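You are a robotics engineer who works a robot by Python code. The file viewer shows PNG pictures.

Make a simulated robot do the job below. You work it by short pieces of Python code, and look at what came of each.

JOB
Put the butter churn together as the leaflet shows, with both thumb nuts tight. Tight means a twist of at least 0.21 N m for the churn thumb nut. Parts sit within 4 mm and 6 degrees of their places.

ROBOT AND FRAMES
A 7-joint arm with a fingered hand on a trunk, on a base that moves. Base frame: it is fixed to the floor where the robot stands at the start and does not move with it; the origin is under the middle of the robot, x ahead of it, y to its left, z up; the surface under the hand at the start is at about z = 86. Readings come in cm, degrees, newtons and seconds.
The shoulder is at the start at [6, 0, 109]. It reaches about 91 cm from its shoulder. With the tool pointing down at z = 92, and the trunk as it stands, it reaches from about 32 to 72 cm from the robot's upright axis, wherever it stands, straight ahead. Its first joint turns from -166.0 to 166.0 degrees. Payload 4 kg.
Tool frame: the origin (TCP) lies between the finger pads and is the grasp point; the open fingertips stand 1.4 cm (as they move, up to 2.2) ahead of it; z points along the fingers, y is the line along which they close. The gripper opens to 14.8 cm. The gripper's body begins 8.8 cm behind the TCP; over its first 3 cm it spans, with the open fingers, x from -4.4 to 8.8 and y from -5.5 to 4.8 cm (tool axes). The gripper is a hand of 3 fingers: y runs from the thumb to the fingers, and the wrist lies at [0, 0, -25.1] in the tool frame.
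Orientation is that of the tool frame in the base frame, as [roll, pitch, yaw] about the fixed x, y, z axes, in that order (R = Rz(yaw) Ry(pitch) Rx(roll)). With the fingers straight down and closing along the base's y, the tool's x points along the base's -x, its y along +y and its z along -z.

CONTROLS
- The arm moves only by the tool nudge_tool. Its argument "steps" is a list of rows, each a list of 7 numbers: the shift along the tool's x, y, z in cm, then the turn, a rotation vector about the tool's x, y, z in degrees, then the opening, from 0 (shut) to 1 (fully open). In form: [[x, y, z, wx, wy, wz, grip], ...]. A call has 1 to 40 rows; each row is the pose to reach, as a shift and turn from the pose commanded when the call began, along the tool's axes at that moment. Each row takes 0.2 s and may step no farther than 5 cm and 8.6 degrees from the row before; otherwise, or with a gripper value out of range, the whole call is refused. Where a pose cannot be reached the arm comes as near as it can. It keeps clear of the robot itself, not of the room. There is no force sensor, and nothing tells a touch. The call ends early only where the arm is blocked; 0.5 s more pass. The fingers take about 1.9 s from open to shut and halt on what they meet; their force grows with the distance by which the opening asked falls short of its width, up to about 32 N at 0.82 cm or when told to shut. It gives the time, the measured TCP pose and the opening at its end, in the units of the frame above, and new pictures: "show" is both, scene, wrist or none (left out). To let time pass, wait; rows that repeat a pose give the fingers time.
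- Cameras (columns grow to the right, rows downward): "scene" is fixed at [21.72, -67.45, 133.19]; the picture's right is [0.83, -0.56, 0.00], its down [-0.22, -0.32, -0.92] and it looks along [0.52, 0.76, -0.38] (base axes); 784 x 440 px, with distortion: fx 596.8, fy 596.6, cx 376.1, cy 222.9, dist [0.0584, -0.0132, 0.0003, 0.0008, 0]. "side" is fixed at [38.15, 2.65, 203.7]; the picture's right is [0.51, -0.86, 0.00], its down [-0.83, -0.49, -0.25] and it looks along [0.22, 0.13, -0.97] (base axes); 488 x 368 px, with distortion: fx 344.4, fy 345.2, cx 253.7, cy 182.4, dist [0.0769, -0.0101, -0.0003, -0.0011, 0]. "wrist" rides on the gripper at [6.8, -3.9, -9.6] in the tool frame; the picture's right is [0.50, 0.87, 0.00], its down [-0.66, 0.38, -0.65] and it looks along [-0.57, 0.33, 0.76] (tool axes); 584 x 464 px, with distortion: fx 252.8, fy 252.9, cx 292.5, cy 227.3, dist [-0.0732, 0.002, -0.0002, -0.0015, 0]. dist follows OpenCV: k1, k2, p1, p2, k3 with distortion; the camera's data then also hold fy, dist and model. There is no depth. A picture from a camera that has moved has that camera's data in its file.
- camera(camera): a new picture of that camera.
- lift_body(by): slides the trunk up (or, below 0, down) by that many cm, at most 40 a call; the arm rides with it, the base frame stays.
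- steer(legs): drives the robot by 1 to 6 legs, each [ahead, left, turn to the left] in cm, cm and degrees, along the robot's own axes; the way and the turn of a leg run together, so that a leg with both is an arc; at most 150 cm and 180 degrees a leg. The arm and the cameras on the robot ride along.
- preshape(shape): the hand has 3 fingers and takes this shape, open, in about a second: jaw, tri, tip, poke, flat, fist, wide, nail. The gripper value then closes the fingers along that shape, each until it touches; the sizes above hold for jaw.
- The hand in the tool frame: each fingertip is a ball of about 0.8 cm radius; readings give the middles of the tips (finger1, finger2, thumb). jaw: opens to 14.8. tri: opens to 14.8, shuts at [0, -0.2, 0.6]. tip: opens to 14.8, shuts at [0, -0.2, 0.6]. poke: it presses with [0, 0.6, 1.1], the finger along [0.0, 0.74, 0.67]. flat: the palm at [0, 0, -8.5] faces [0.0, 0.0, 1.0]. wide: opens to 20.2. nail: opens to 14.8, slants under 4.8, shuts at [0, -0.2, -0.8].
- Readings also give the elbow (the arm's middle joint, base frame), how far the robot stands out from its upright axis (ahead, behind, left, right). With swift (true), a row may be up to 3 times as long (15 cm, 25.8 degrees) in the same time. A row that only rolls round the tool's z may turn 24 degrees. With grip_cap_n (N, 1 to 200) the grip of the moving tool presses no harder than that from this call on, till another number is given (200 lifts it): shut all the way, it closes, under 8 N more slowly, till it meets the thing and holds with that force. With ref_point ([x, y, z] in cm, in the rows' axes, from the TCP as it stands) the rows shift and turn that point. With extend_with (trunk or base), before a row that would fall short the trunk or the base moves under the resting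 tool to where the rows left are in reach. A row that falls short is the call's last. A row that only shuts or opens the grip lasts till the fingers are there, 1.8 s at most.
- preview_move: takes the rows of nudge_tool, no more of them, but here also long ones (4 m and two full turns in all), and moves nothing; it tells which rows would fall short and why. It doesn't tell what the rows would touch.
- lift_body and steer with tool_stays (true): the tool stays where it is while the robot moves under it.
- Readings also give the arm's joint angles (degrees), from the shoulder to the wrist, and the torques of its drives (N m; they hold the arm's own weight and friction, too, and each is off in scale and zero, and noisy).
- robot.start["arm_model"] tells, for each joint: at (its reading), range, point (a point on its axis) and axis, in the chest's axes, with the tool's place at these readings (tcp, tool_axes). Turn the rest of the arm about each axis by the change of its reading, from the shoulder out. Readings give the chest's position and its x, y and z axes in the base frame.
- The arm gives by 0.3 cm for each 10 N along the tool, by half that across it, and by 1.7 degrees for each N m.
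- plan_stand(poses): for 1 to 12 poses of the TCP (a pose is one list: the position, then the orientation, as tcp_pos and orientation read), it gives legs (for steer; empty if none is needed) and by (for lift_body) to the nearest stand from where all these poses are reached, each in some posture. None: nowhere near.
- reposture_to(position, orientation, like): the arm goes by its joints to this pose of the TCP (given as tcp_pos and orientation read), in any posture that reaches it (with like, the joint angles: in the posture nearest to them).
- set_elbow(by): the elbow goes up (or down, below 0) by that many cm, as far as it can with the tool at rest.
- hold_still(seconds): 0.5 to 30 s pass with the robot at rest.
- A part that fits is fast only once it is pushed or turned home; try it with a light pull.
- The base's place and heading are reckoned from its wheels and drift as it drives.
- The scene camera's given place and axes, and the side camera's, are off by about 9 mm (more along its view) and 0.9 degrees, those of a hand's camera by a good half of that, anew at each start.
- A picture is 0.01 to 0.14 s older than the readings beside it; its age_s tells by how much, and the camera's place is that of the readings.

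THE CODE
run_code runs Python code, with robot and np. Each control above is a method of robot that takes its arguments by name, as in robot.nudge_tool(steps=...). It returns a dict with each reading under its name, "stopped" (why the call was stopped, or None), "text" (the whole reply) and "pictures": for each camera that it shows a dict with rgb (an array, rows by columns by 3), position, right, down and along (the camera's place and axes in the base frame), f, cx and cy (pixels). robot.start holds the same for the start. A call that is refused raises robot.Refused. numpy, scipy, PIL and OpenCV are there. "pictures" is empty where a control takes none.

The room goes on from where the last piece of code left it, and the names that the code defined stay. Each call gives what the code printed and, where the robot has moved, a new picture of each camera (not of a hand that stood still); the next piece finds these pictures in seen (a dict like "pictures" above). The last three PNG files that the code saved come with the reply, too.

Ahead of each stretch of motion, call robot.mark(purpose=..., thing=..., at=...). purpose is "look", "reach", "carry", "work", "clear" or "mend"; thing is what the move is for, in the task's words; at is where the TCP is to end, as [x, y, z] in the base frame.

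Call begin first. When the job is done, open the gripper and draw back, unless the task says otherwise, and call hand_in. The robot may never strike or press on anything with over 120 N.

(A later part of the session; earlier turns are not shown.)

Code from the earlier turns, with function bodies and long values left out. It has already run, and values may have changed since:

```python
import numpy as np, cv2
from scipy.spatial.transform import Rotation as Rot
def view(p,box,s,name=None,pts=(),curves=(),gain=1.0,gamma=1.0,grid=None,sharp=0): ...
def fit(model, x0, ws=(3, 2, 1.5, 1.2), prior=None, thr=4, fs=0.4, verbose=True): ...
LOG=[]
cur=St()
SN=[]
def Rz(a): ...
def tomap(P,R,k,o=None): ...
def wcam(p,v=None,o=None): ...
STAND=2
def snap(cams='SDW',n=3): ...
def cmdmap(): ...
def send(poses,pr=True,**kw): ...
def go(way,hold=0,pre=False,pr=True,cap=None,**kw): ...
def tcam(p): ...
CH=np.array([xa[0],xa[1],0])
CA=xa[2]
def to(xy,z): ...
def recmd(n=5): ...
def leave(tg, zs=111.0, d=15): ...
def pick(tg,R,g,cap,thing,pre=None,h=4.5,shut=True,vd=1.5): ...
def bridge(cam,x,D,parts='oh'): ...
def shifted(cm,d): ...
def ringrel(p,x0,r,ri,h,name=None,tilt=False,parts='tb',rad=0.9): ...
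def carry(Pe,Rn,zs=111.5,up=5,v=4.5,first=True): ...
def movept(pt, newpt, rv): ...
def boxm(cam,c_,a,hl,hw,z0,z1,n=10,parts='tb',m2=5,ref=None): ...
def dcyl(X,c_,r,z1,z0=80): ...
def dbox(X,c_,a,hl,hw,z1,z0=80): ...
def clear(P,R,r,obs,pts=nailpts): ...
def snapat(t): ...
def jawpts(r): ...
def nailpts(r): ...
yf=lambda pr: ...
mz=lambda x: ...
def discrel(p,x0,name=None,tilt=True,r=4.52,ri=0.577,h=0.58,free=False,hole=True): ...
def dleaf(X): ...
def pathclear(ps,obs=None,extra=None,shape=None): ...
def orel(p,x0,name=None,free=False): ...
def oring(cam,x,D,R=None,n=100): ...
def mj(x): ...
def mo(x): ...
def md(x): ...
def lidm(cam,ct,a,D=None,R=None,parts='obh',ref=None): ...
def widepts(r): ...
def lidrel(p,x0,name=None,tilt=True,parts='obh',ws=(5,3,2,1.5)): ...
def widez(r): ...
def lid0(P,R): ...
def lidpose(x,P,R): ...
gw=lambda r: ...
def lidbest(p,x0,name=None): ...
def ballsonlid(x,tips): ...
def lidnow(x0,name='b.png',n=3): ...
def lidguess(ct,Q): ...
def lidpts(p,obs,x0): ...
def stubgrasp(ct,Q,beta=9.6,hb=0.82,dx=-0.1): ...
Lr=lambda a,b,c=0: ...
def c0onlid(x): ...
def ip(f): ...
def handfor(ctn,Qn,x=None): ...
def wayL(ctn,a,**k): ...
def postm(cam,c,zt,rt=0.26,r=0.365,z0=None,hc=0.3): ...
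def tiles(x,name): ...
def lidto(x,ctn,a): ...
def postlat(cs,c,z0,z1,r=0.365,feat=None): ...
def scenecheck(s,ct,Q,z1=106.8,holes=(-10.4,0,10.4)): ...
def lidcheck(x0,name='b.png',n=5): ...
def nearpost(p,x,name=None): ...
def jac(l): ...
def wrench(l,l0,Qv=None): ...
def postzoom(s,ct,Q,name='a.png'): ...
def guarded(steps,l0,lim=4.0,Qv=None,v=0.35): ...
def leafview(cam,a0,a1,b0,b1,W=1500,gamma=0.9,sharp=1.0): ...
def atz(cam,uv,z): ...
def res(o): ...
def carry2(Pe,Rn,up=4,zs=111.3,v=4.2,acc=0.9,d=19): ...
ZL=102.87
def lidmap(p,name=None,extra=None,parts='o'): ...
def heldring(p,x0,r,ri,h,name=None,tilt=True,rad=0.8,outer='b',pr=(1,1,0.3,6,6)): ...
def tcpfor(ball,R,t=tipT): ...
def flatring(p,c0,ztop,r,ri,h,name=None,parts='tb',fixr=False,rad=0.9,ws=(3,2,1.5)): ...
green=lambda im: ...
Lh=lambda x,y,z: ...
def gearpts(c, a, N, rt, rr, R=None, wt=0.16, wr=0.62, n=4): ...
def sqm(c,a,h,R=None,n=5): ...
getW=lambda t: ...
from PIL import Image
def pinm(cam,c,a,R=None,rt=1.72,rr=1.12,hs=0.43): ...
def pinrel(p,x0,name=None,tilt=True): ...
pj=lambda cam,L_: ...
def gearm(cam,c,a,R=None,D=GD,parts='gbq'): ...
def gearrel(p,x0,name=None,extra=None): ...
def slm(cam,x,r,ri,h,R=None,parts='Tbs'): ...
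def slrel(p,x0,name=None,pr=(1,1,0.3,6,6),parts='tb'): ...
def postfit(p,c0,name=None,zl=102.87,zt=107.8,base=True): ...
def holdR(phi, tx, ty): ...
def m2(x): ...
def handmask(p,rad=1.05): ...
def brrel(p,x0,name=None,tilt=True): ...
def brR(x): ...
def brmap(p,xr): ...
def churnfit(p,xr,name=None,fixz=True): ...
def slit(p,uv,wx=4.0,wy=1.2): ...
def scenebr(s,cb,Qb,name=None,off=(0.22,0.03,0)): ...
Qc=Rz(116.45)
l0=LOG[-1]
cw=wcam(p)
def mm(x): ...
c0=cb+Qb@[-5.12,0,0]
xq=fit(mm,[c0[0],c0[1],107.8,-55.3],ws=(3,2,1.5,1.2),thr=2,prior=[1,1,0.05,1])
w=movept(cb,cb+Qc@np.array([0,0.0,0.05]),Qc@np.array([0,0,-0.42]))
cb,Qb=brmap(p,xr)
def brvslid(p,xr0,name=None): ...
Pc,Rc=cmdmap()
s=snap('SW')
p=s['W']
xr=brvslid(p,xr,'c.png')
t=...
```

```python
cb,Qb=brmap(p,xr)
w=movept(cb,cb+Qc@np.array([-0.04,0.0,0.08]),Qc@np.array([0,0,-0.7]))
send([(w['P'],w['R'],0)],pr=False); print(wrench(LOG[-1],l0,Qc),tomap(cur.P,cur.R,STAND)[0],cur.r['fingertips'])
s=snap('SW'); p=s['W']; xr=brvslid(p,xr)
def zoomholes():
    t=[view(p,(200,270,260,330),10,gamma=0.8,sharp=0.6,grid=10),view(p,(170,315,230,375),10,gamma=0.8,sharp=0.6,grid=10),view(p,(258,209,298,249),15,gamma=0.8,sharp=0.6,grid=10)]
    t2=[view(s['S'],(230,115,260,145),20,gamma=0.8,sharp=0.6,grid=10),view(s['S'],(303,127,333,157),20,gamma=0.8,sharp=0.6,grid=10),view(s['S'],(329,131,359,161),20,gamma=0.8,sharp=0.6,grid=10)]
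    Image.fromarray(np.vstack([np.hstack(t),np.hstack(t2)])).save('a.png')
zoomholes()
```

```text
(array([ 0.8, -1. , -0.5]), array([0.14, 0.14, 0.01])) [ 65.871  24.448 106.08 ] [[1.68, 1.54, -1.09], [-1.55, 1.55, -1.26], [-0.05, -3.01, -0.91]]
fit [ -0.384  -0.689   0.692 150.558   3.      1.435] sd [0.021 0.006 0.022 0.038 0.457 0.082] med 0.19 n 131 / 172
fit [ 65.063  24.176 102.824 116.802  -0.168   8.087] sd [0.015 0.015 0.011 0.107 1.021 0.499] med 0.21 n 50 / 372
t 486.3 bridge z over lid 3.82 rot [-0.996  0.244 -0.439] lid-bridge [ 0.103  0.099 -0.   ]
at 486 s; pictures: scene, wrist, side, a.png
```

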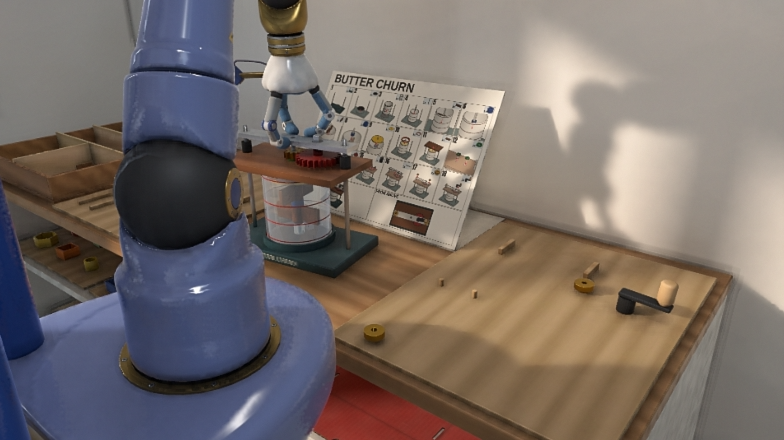

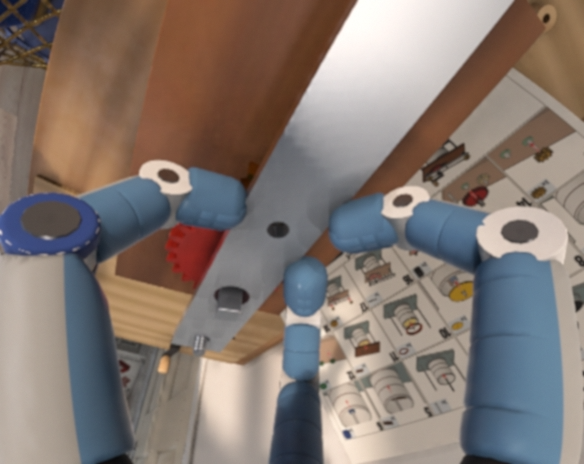

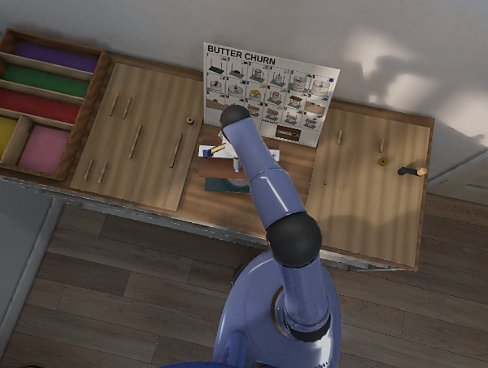

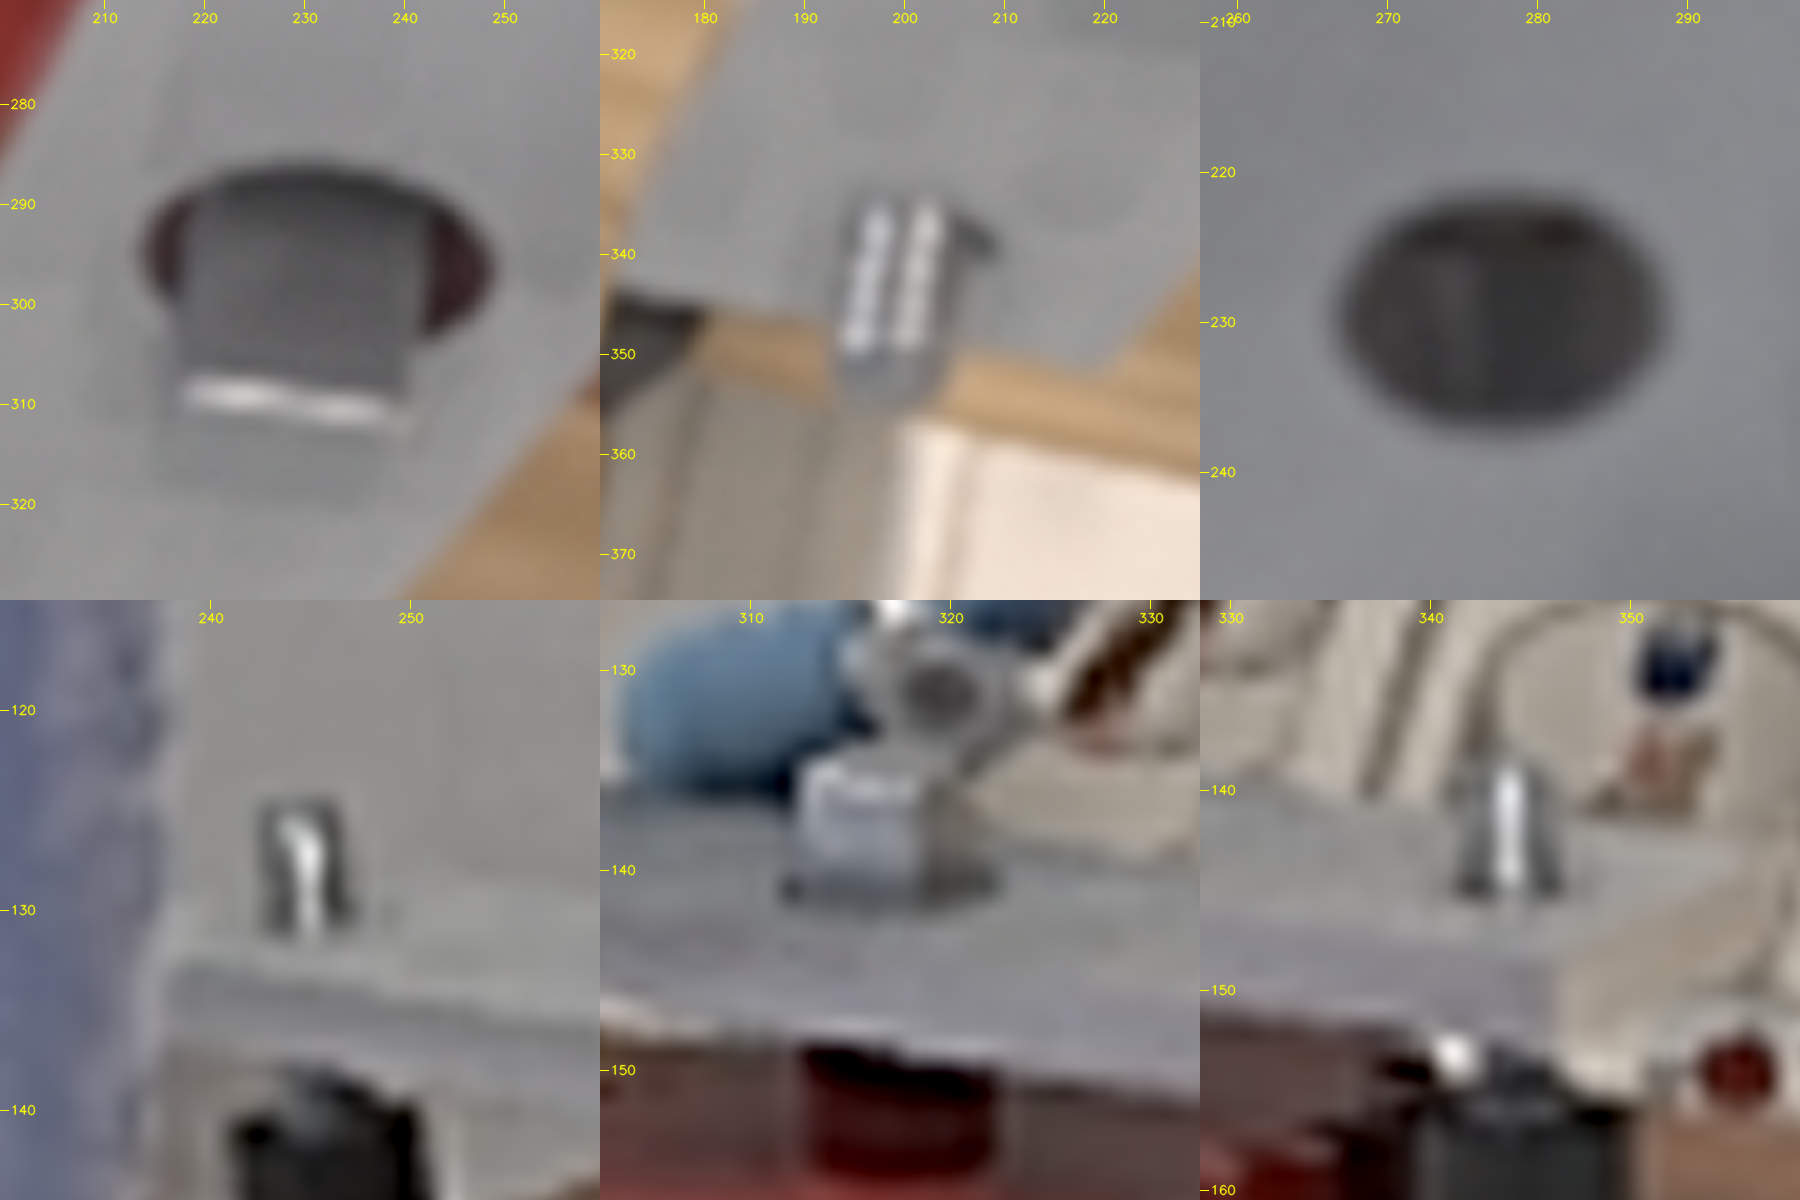

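```python
def brvslid6(p,xr0):
    ct=tcam(p); handmask(p,1.05)
    import io,contextlib
    with contextlib.redirect_stdout(io.StringIO()):
        xr=brrel(p,xr0); xl=churnfit(p,xr,None,fixz=False)
    cw=wcam(p); cb,Qb=brmap(p,xr)
    def mm(x):
        R=Rot.from_rotvec(np.radians([x[6],x[7],0])).as_matrix(); Q=R@Rz(x[3]+180); c=np.array(x[:3])
        o=lidm(cw,c,x[3],R=R,parts='o',ref=[CH[0],CH[1],ZL,CA+180])
        o+=[(cw,k) for k in gearpts(c+Q@[5.14,0,1.6],x[3]+x[5],24,3.75,3.2,R=R,wt=0.2,n=3)]
        return o
    x=fit(mm,[*xl,0,0],ws=(2,1.5,1.2),thr=3,prior=[1,1,0.3,2,2,1,1,1],verbose=False)
    Ql=Rot.from_rotvec(np.radians([x[6],x[7],0])).as_matrix()@Rz(x[3])
    print('t',p['clock'],'tilt',x[6:].round(2),'sd',fit.sd[[0,1,3,6,7]].round(3),'rot',np.degrees(Rot.from_matrix(Ql.T@Qb).as_rotvec()).round(2),*[(Ql.T@(cb+Qb@[xx,0,-0.8]-x[:3])-[xx,0,0]).round(3) for xx in (-10.4,10.4)])
for s_ in SN[-5:]: brvslid6(s_['W'],xr)
```

```text
t 481.3 tilt [-0.21 -0.27] sd [0.021 0.035 0.127 0.188 0.531] rot [ 0.13 -0.58  0.12] [-0.108 -0.057  5.171] [-0.11  -0.014  5.382]
t 484.0 tilt [-0.26 -0.07] sd [0.019 0.034 0.158 0.149 0.167] rot [ 0.27 -0.25  0.77] [-0.029 -0.162  2.759] [-0.031  0.116  2.849]
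t 485.0 tilt [-0.42 -0.02] sd [0.023 0.04  0.191 0.173 0.182] rot [ 0.4  -0.27  0.74] [-0.088 -0.138  2.734] [-0.09   0.131  2.832]
t 485.9 tilt [-0.08 -0.07] sd [0.026 0.04  0.219 0.188 0.199] rot [-0.95  0.23  0.36] [ 0.008 -0.091  2.943] [0.008 0.037 2.857]
t 486.3 tilt [-0.59 -0.02] sd [0.025 0.046 0.209 0.202 0.197] rot [-1.07 -0.3   0.17] [-0.277 -0.116  2.977] [-0.277 -0.055  3.086]
at 486 s; pictures: none, as the robot has not moved
```

```python
Pc,Rc=cmdmap()
ps=[(Pc+Qc@np.array([0.0,0.065,-0.08]),Rc,0),(Pc+Qc@np.array([0.0,0.065,-0.25]),Rc,0),(Pc+Qc@np.array([0.0,0.065,-0.5]),Rc,0)]
send(ps,pr=False); F,T=wrench(LOG[-1],l0,Qc); print(F,T,tomap(cur.P,cur.R,STAND)[0],cmdmap()[0])
s=snap('SW'); p=s['W']; xr=brvslid(p,xr); brvslid6(p,xr); zoomholes()
```

```text
[ 0.7 -1.3  0.5] [ 0.28  0.11 -0.  ] [ 65.861  24.388 105.47 ] [ 65.786  24.376 105.534]
fit [ -0.424  -0.669   0.682 150.297   5.191   2.829] sd [0.022 0.007 0.022 0.037 0.412 0.089] med 0.18 n 132 / 172
fit [ 64.997  24.135 102.766 116.429  -0.8     8.352] sd [0.013 0.011 0.008 0.08  2.667 0.417] med 0.17 n 60 / 372
t 487.2 bridge z over lid 3.34 rot [ 1.241  1.658 -0.384] lid-bridge [-0.004  0.018 -0.   ]
t 487.2 tilt [-0.17 -0.02] sd [0.022 0.04  0.19  0.174 0.165] rot [ 1.19  1.51 -0.17] [-0.076  0.013  2.808] [-0.083 -0.043  2.259]
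at 487 s; pictures: scene, wrist, side, a.png
```

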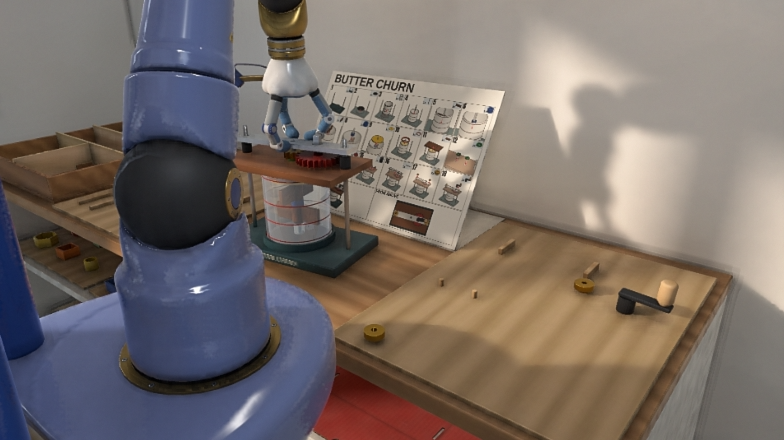

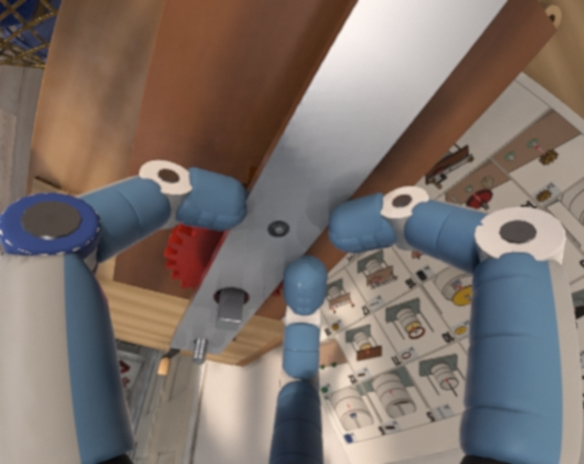

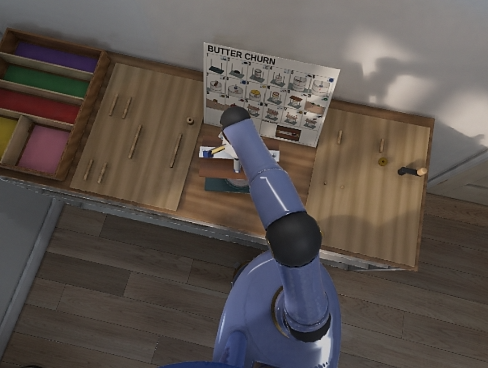

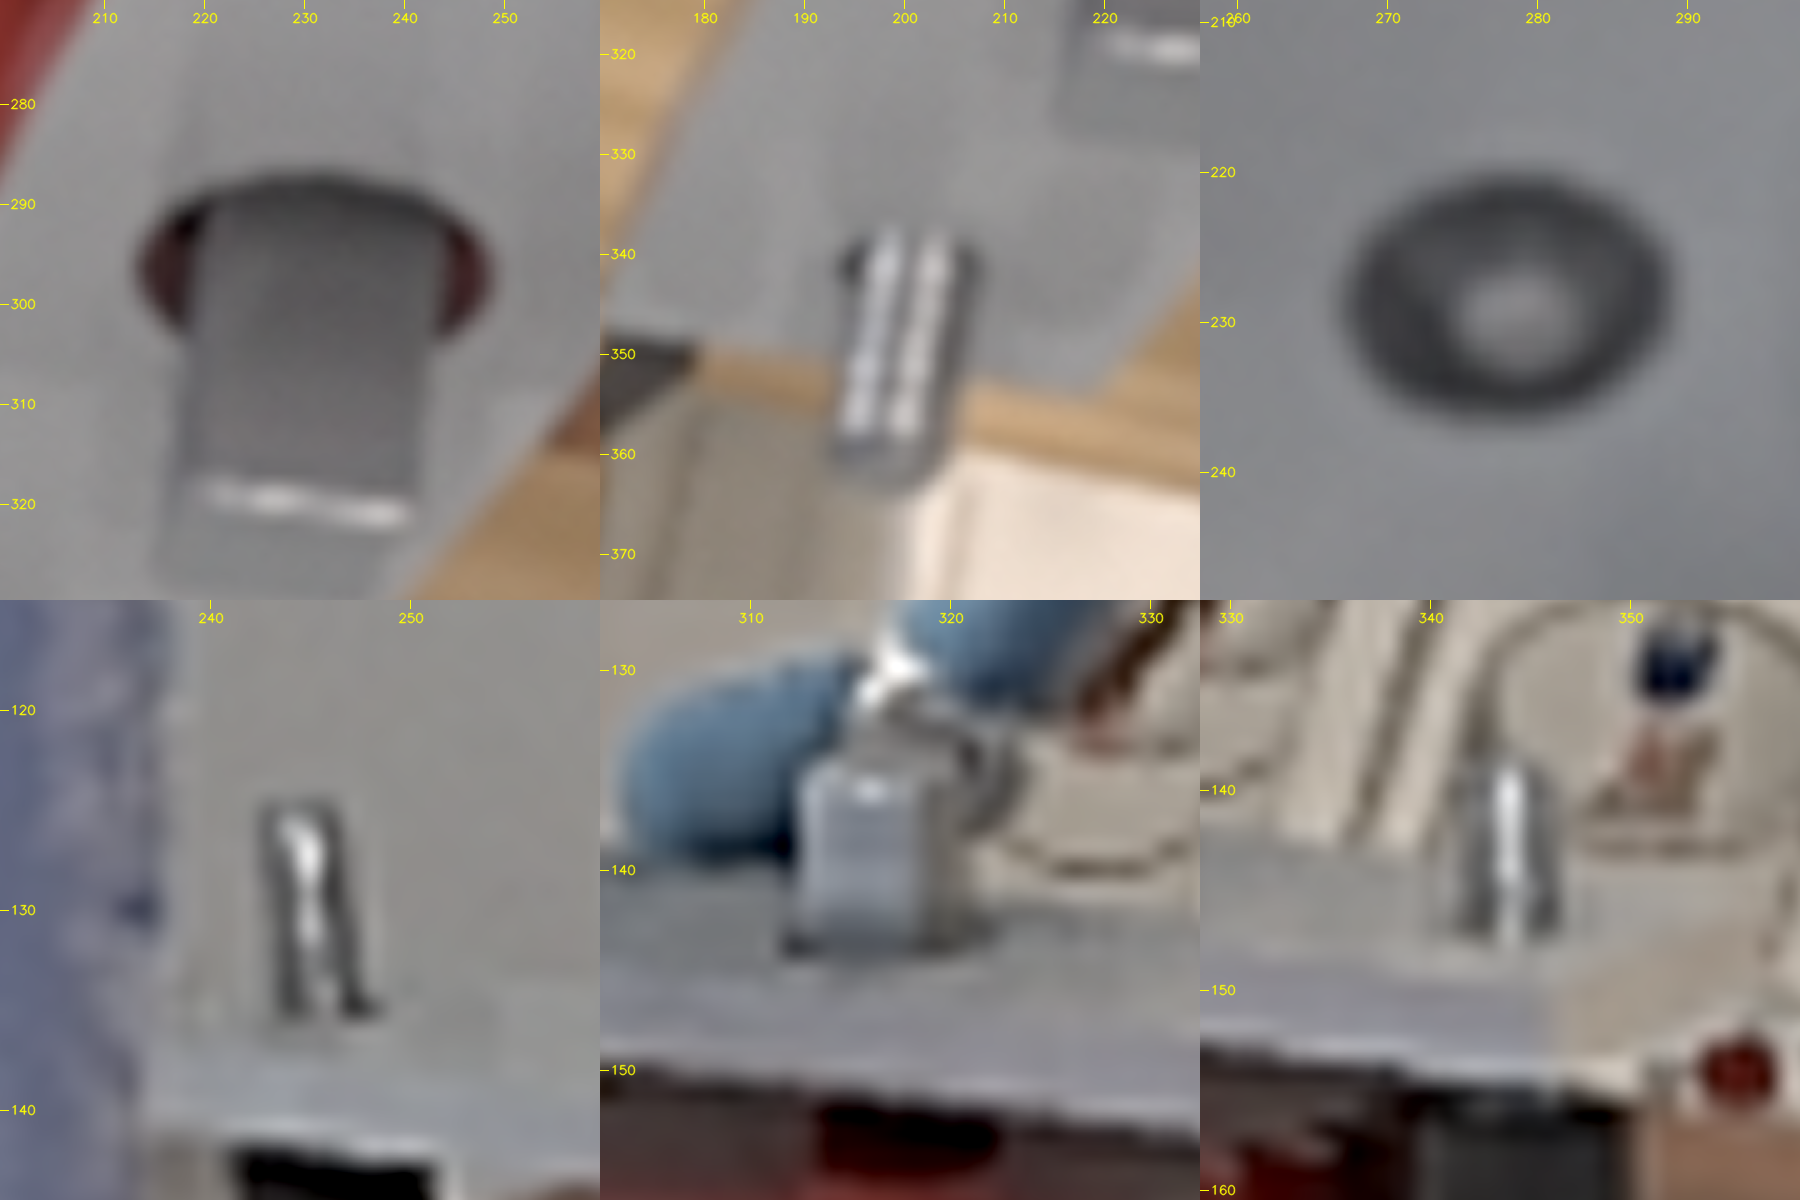

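```python
cb,Qb=brmap(p,xr)
w=movept(cb,cb+Qc@np.array([-0.07,-0.025,-0.1]),Qc@np.array([-0.5,-0.8,0]))
go([w],v=0.2,acc=0.2,pr=False); F,T=wrench(LOG[-1],l0,Qc); print(F,T,tomap(cur.P,cur.R,STAND)[0],cmdmap()[0])
s=snap('SW'); p=s['W']; xr=brvslid(p,xr); brvslid6(p,xr); zoomholes()
```

```text
[ 1.3 -2.1  0.3] [ 0.2   0.34 -0.04] [ 65.751  24.429 105.45 ] [ 65.84   24.335 105.441]
fit [ -0.406  -0.668   0.652 150.654   5.531   3.833] sd [0.024 0.007 0.025 0.034 0.453 0.097] med 0.22 n 133 / 172
fit [ 65.019  24.064 102.727 116.262  -0.8     8.381] sd [0.012 0.013 0.009 0.079 2.667 0.427] med 0.19 n 63 / 372
t 487.7 bridge z over lid 3.25 rot [1.286 2.11  0.06 ] lid-bridge [ 0.039 -0.037 -0.   ]
t 487.7 tilt [-0.17 -0.12] sd [0.026 0.05  0.173 0.174 0.171] rot [1.38 1.89 0.19] [-0.113  0.019  2.799] [-0.124  0.097  2.114]
at 488 s; pictures: scene, wrist, side, a.png
```

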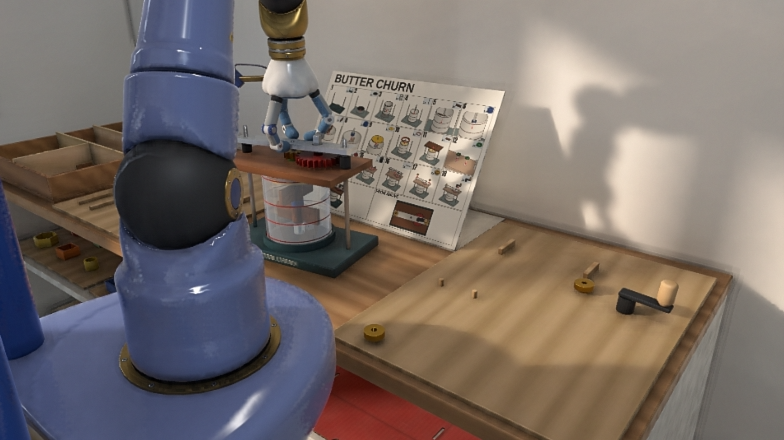

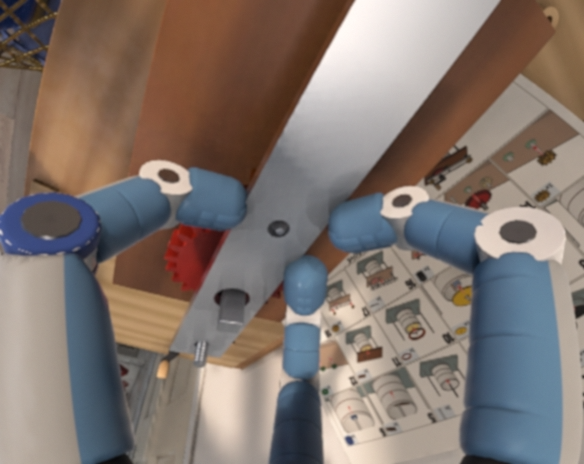

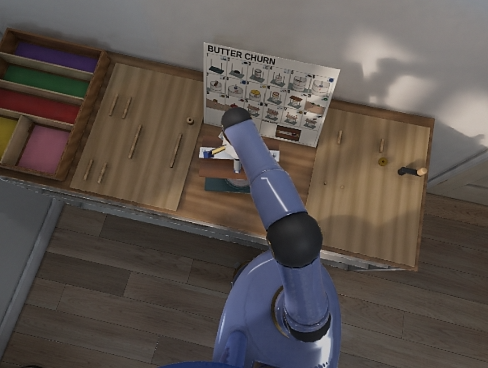

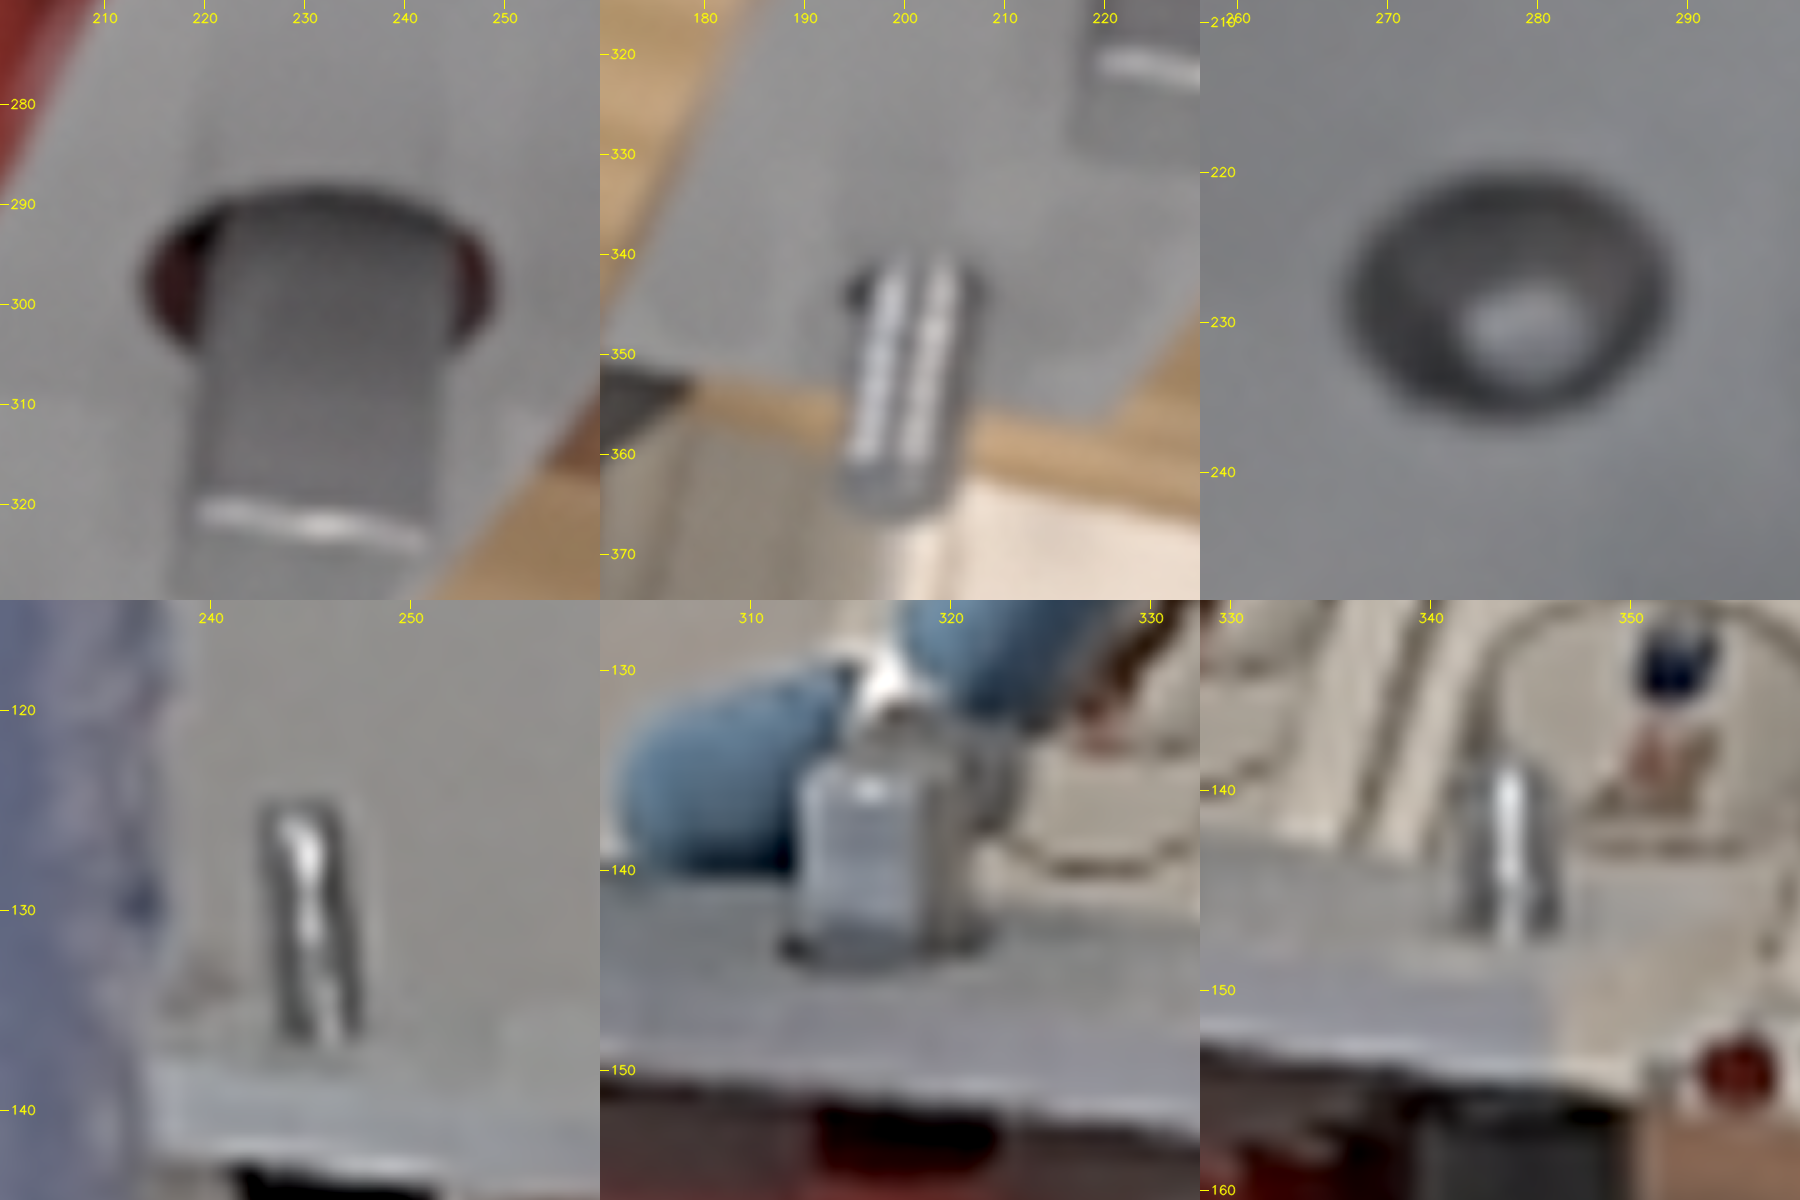

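```python
Pc,Rc=cmdmap()
ps=[(Pc+Qc@np.array([0.045*k,-0.1*k,-0.12*k]),Rc,0) for k in (0.33,0.66,1.0)]
send(ps,pr=False); F,T=wrench(LOG[-1],l0,Qc); print(F,T,tomap(cur.P,cur.R,STAND)[0],cmdmap()[0])
s=snap('SW'); p=s['W']; xr=brvslid(p,xr); brvslid6(p,xr); zoomholes()
```

```text
[ 1.5 -1.3 -0.1] [ 0.37  0.39 -0.05] [ 65.951  24.428 105.2  ] [ 65.91   24.42  105.321]
fit [ -0.429  -0.674   0.678 150.689   6.066   2.337] sd [0.022 0.007 0.023 0.038 0.426 0.091] med 0.17 n 131 / 172
fit [ 64.994  24.142 102.795 116.337  -0.8     8.611] sd [0.012 0.009 0.007 0.078 2.667 0.378] med 0.16 n 58 / 372
t 488.6 bridge z over lid 3.05 rot [2.02  0.563 0.174] lid-bridge [ 0.003  0.099 -0.   ]
t 488.6 tilt [0.03 0.08] sd [0.02  0.036 0.177 0.163 0.188] rot [1.9  0.67 0.07] [-0.001 -0.082  2.363] [-0.003 -0.054  2.119]
at 489 s; pictures: scene, wrist, side, a.png
```

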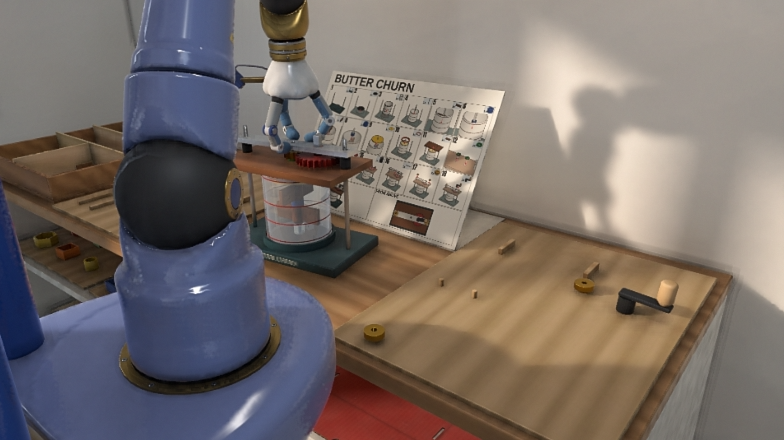

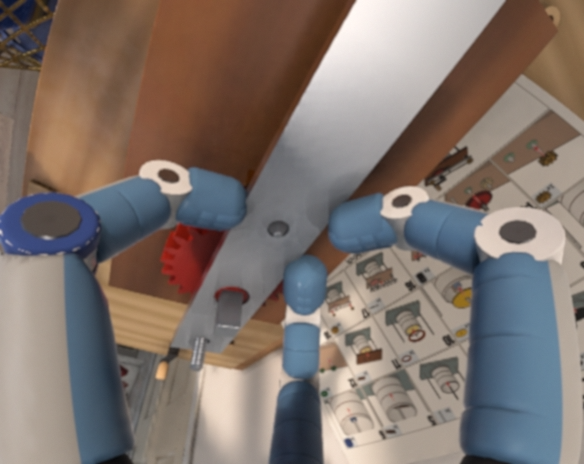

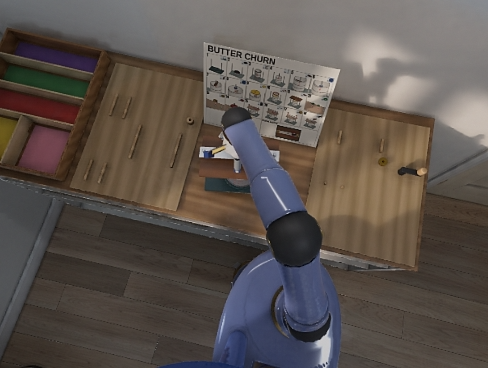

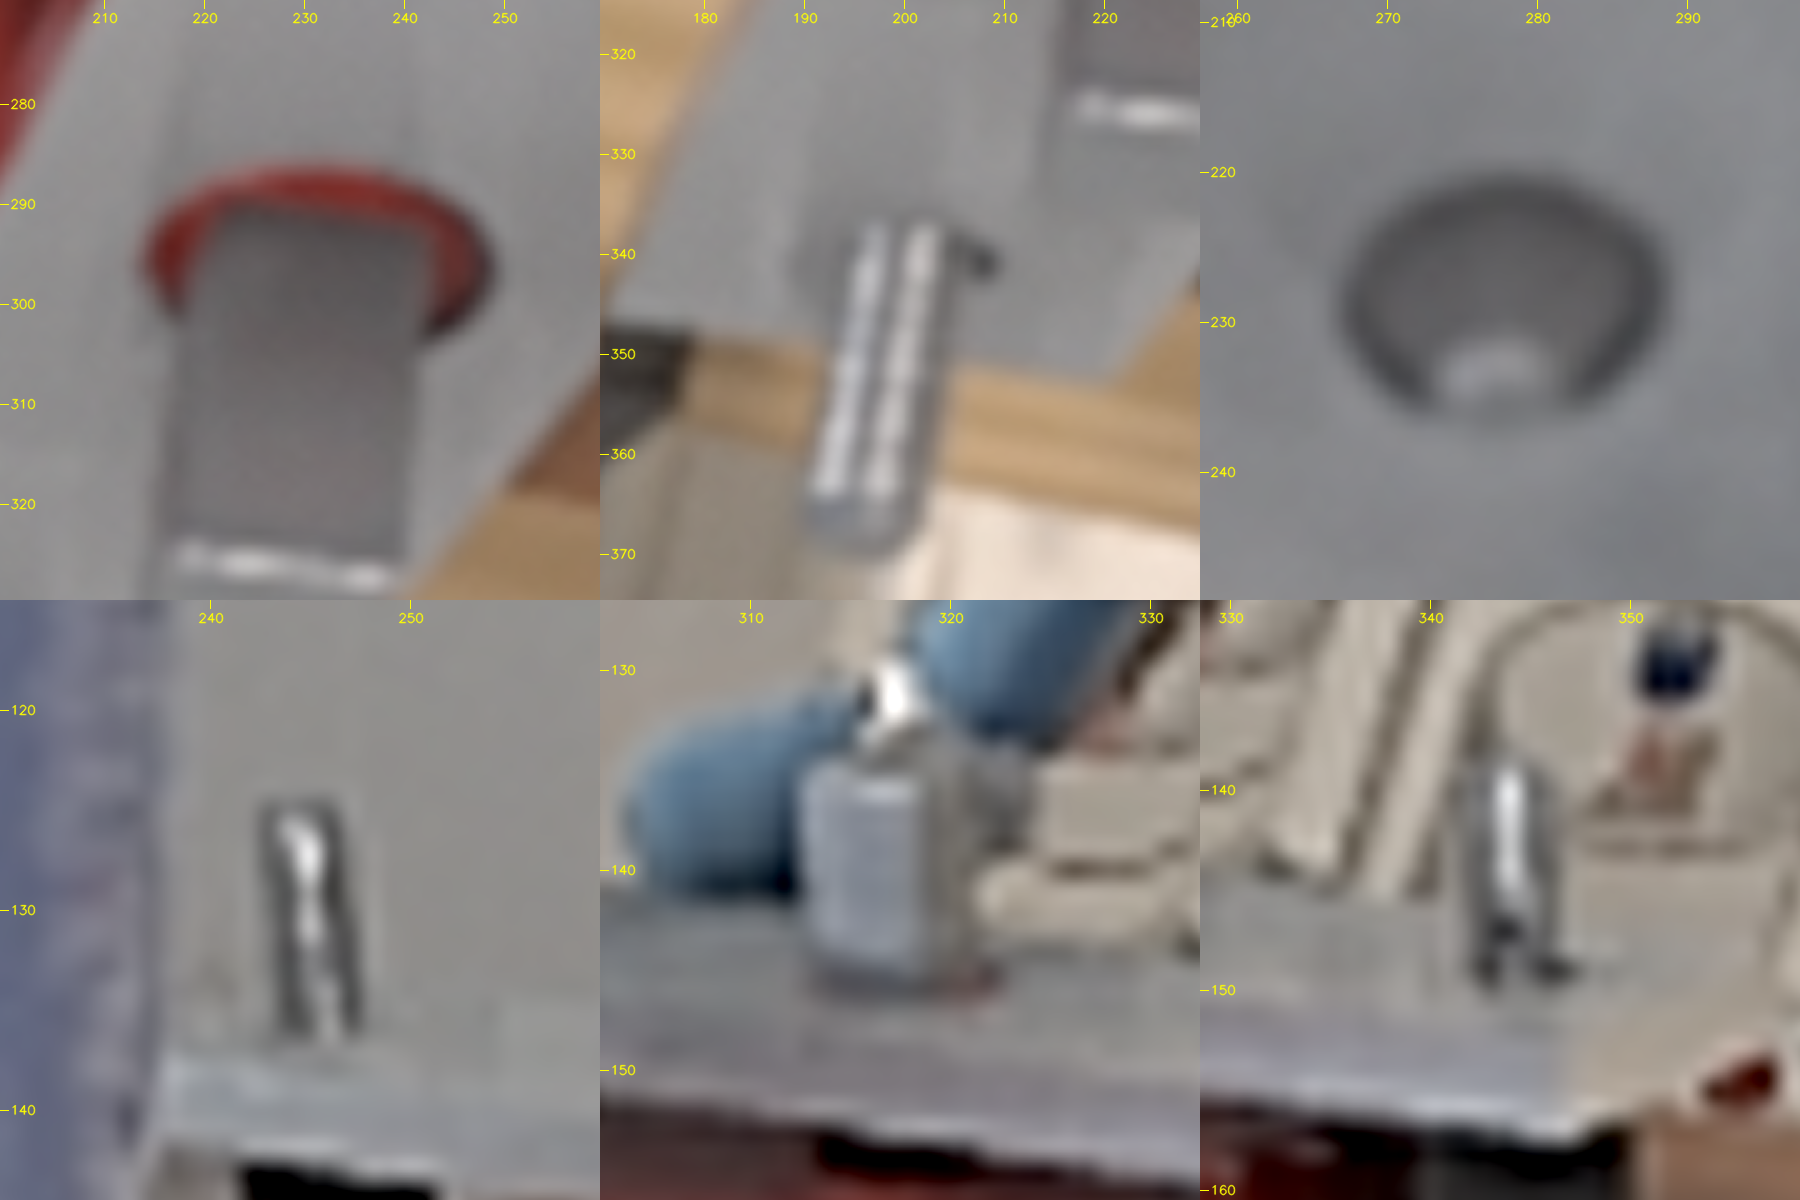

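```python
Pc,Rc=cmdmap()
go([dict(P=Pc+Qc@np.array([0.0,0.04,-0.36]))],v=0.25,acc=0.2,pr=False); F,T=wrench(LOG[-1],l0,Qc); print(F,T,tomap(cur.P,cur.R,STAND)[0],cmdmap()[0])
s=snap('SW'); p=s['W']; xr=brvslid(p,xr); brvslid6(p,xr); zoomholes()
view(s['S'],(225,100,385,190),8,'b.png',gamma=0.8,sharp=0.5,grid=10);
```

```text
[ 0.7 -0.9  1.4] [ 0.05  0.16 -0.03] [ 65.761  24.539 105.   ] [ 65.874  24.402 104.961]
fit [ -0.419  -0.675   0.673 150.275   5.347   1.936] sd [0.023 0.006 0.025 0.042 0.466 0.102] med 0.17 n 120 / 172
fit [ 65.004  24.061 102.948 116.378  -0.8     8.541] sd [0.011 0.012 0.009 0.079 2.667 0.332] med 0.2 n 70 / 372
t 489.4 bridge z over lid 2.83 rot [ 1.076  0.089 -0.421] lid-bridge [-0.029  0.014 -0.   ]
t 489.4 tilt [-0.18  0.02] sd [0.016 0.028 0.142 0.128 0.163] rot [ 0.75  0.   -0.14] [-0.048  0.022  2.004] [-0.048 -0.029  2.003]
at 490 s; pictures: scene, wrist, side, a.png, b.png
```

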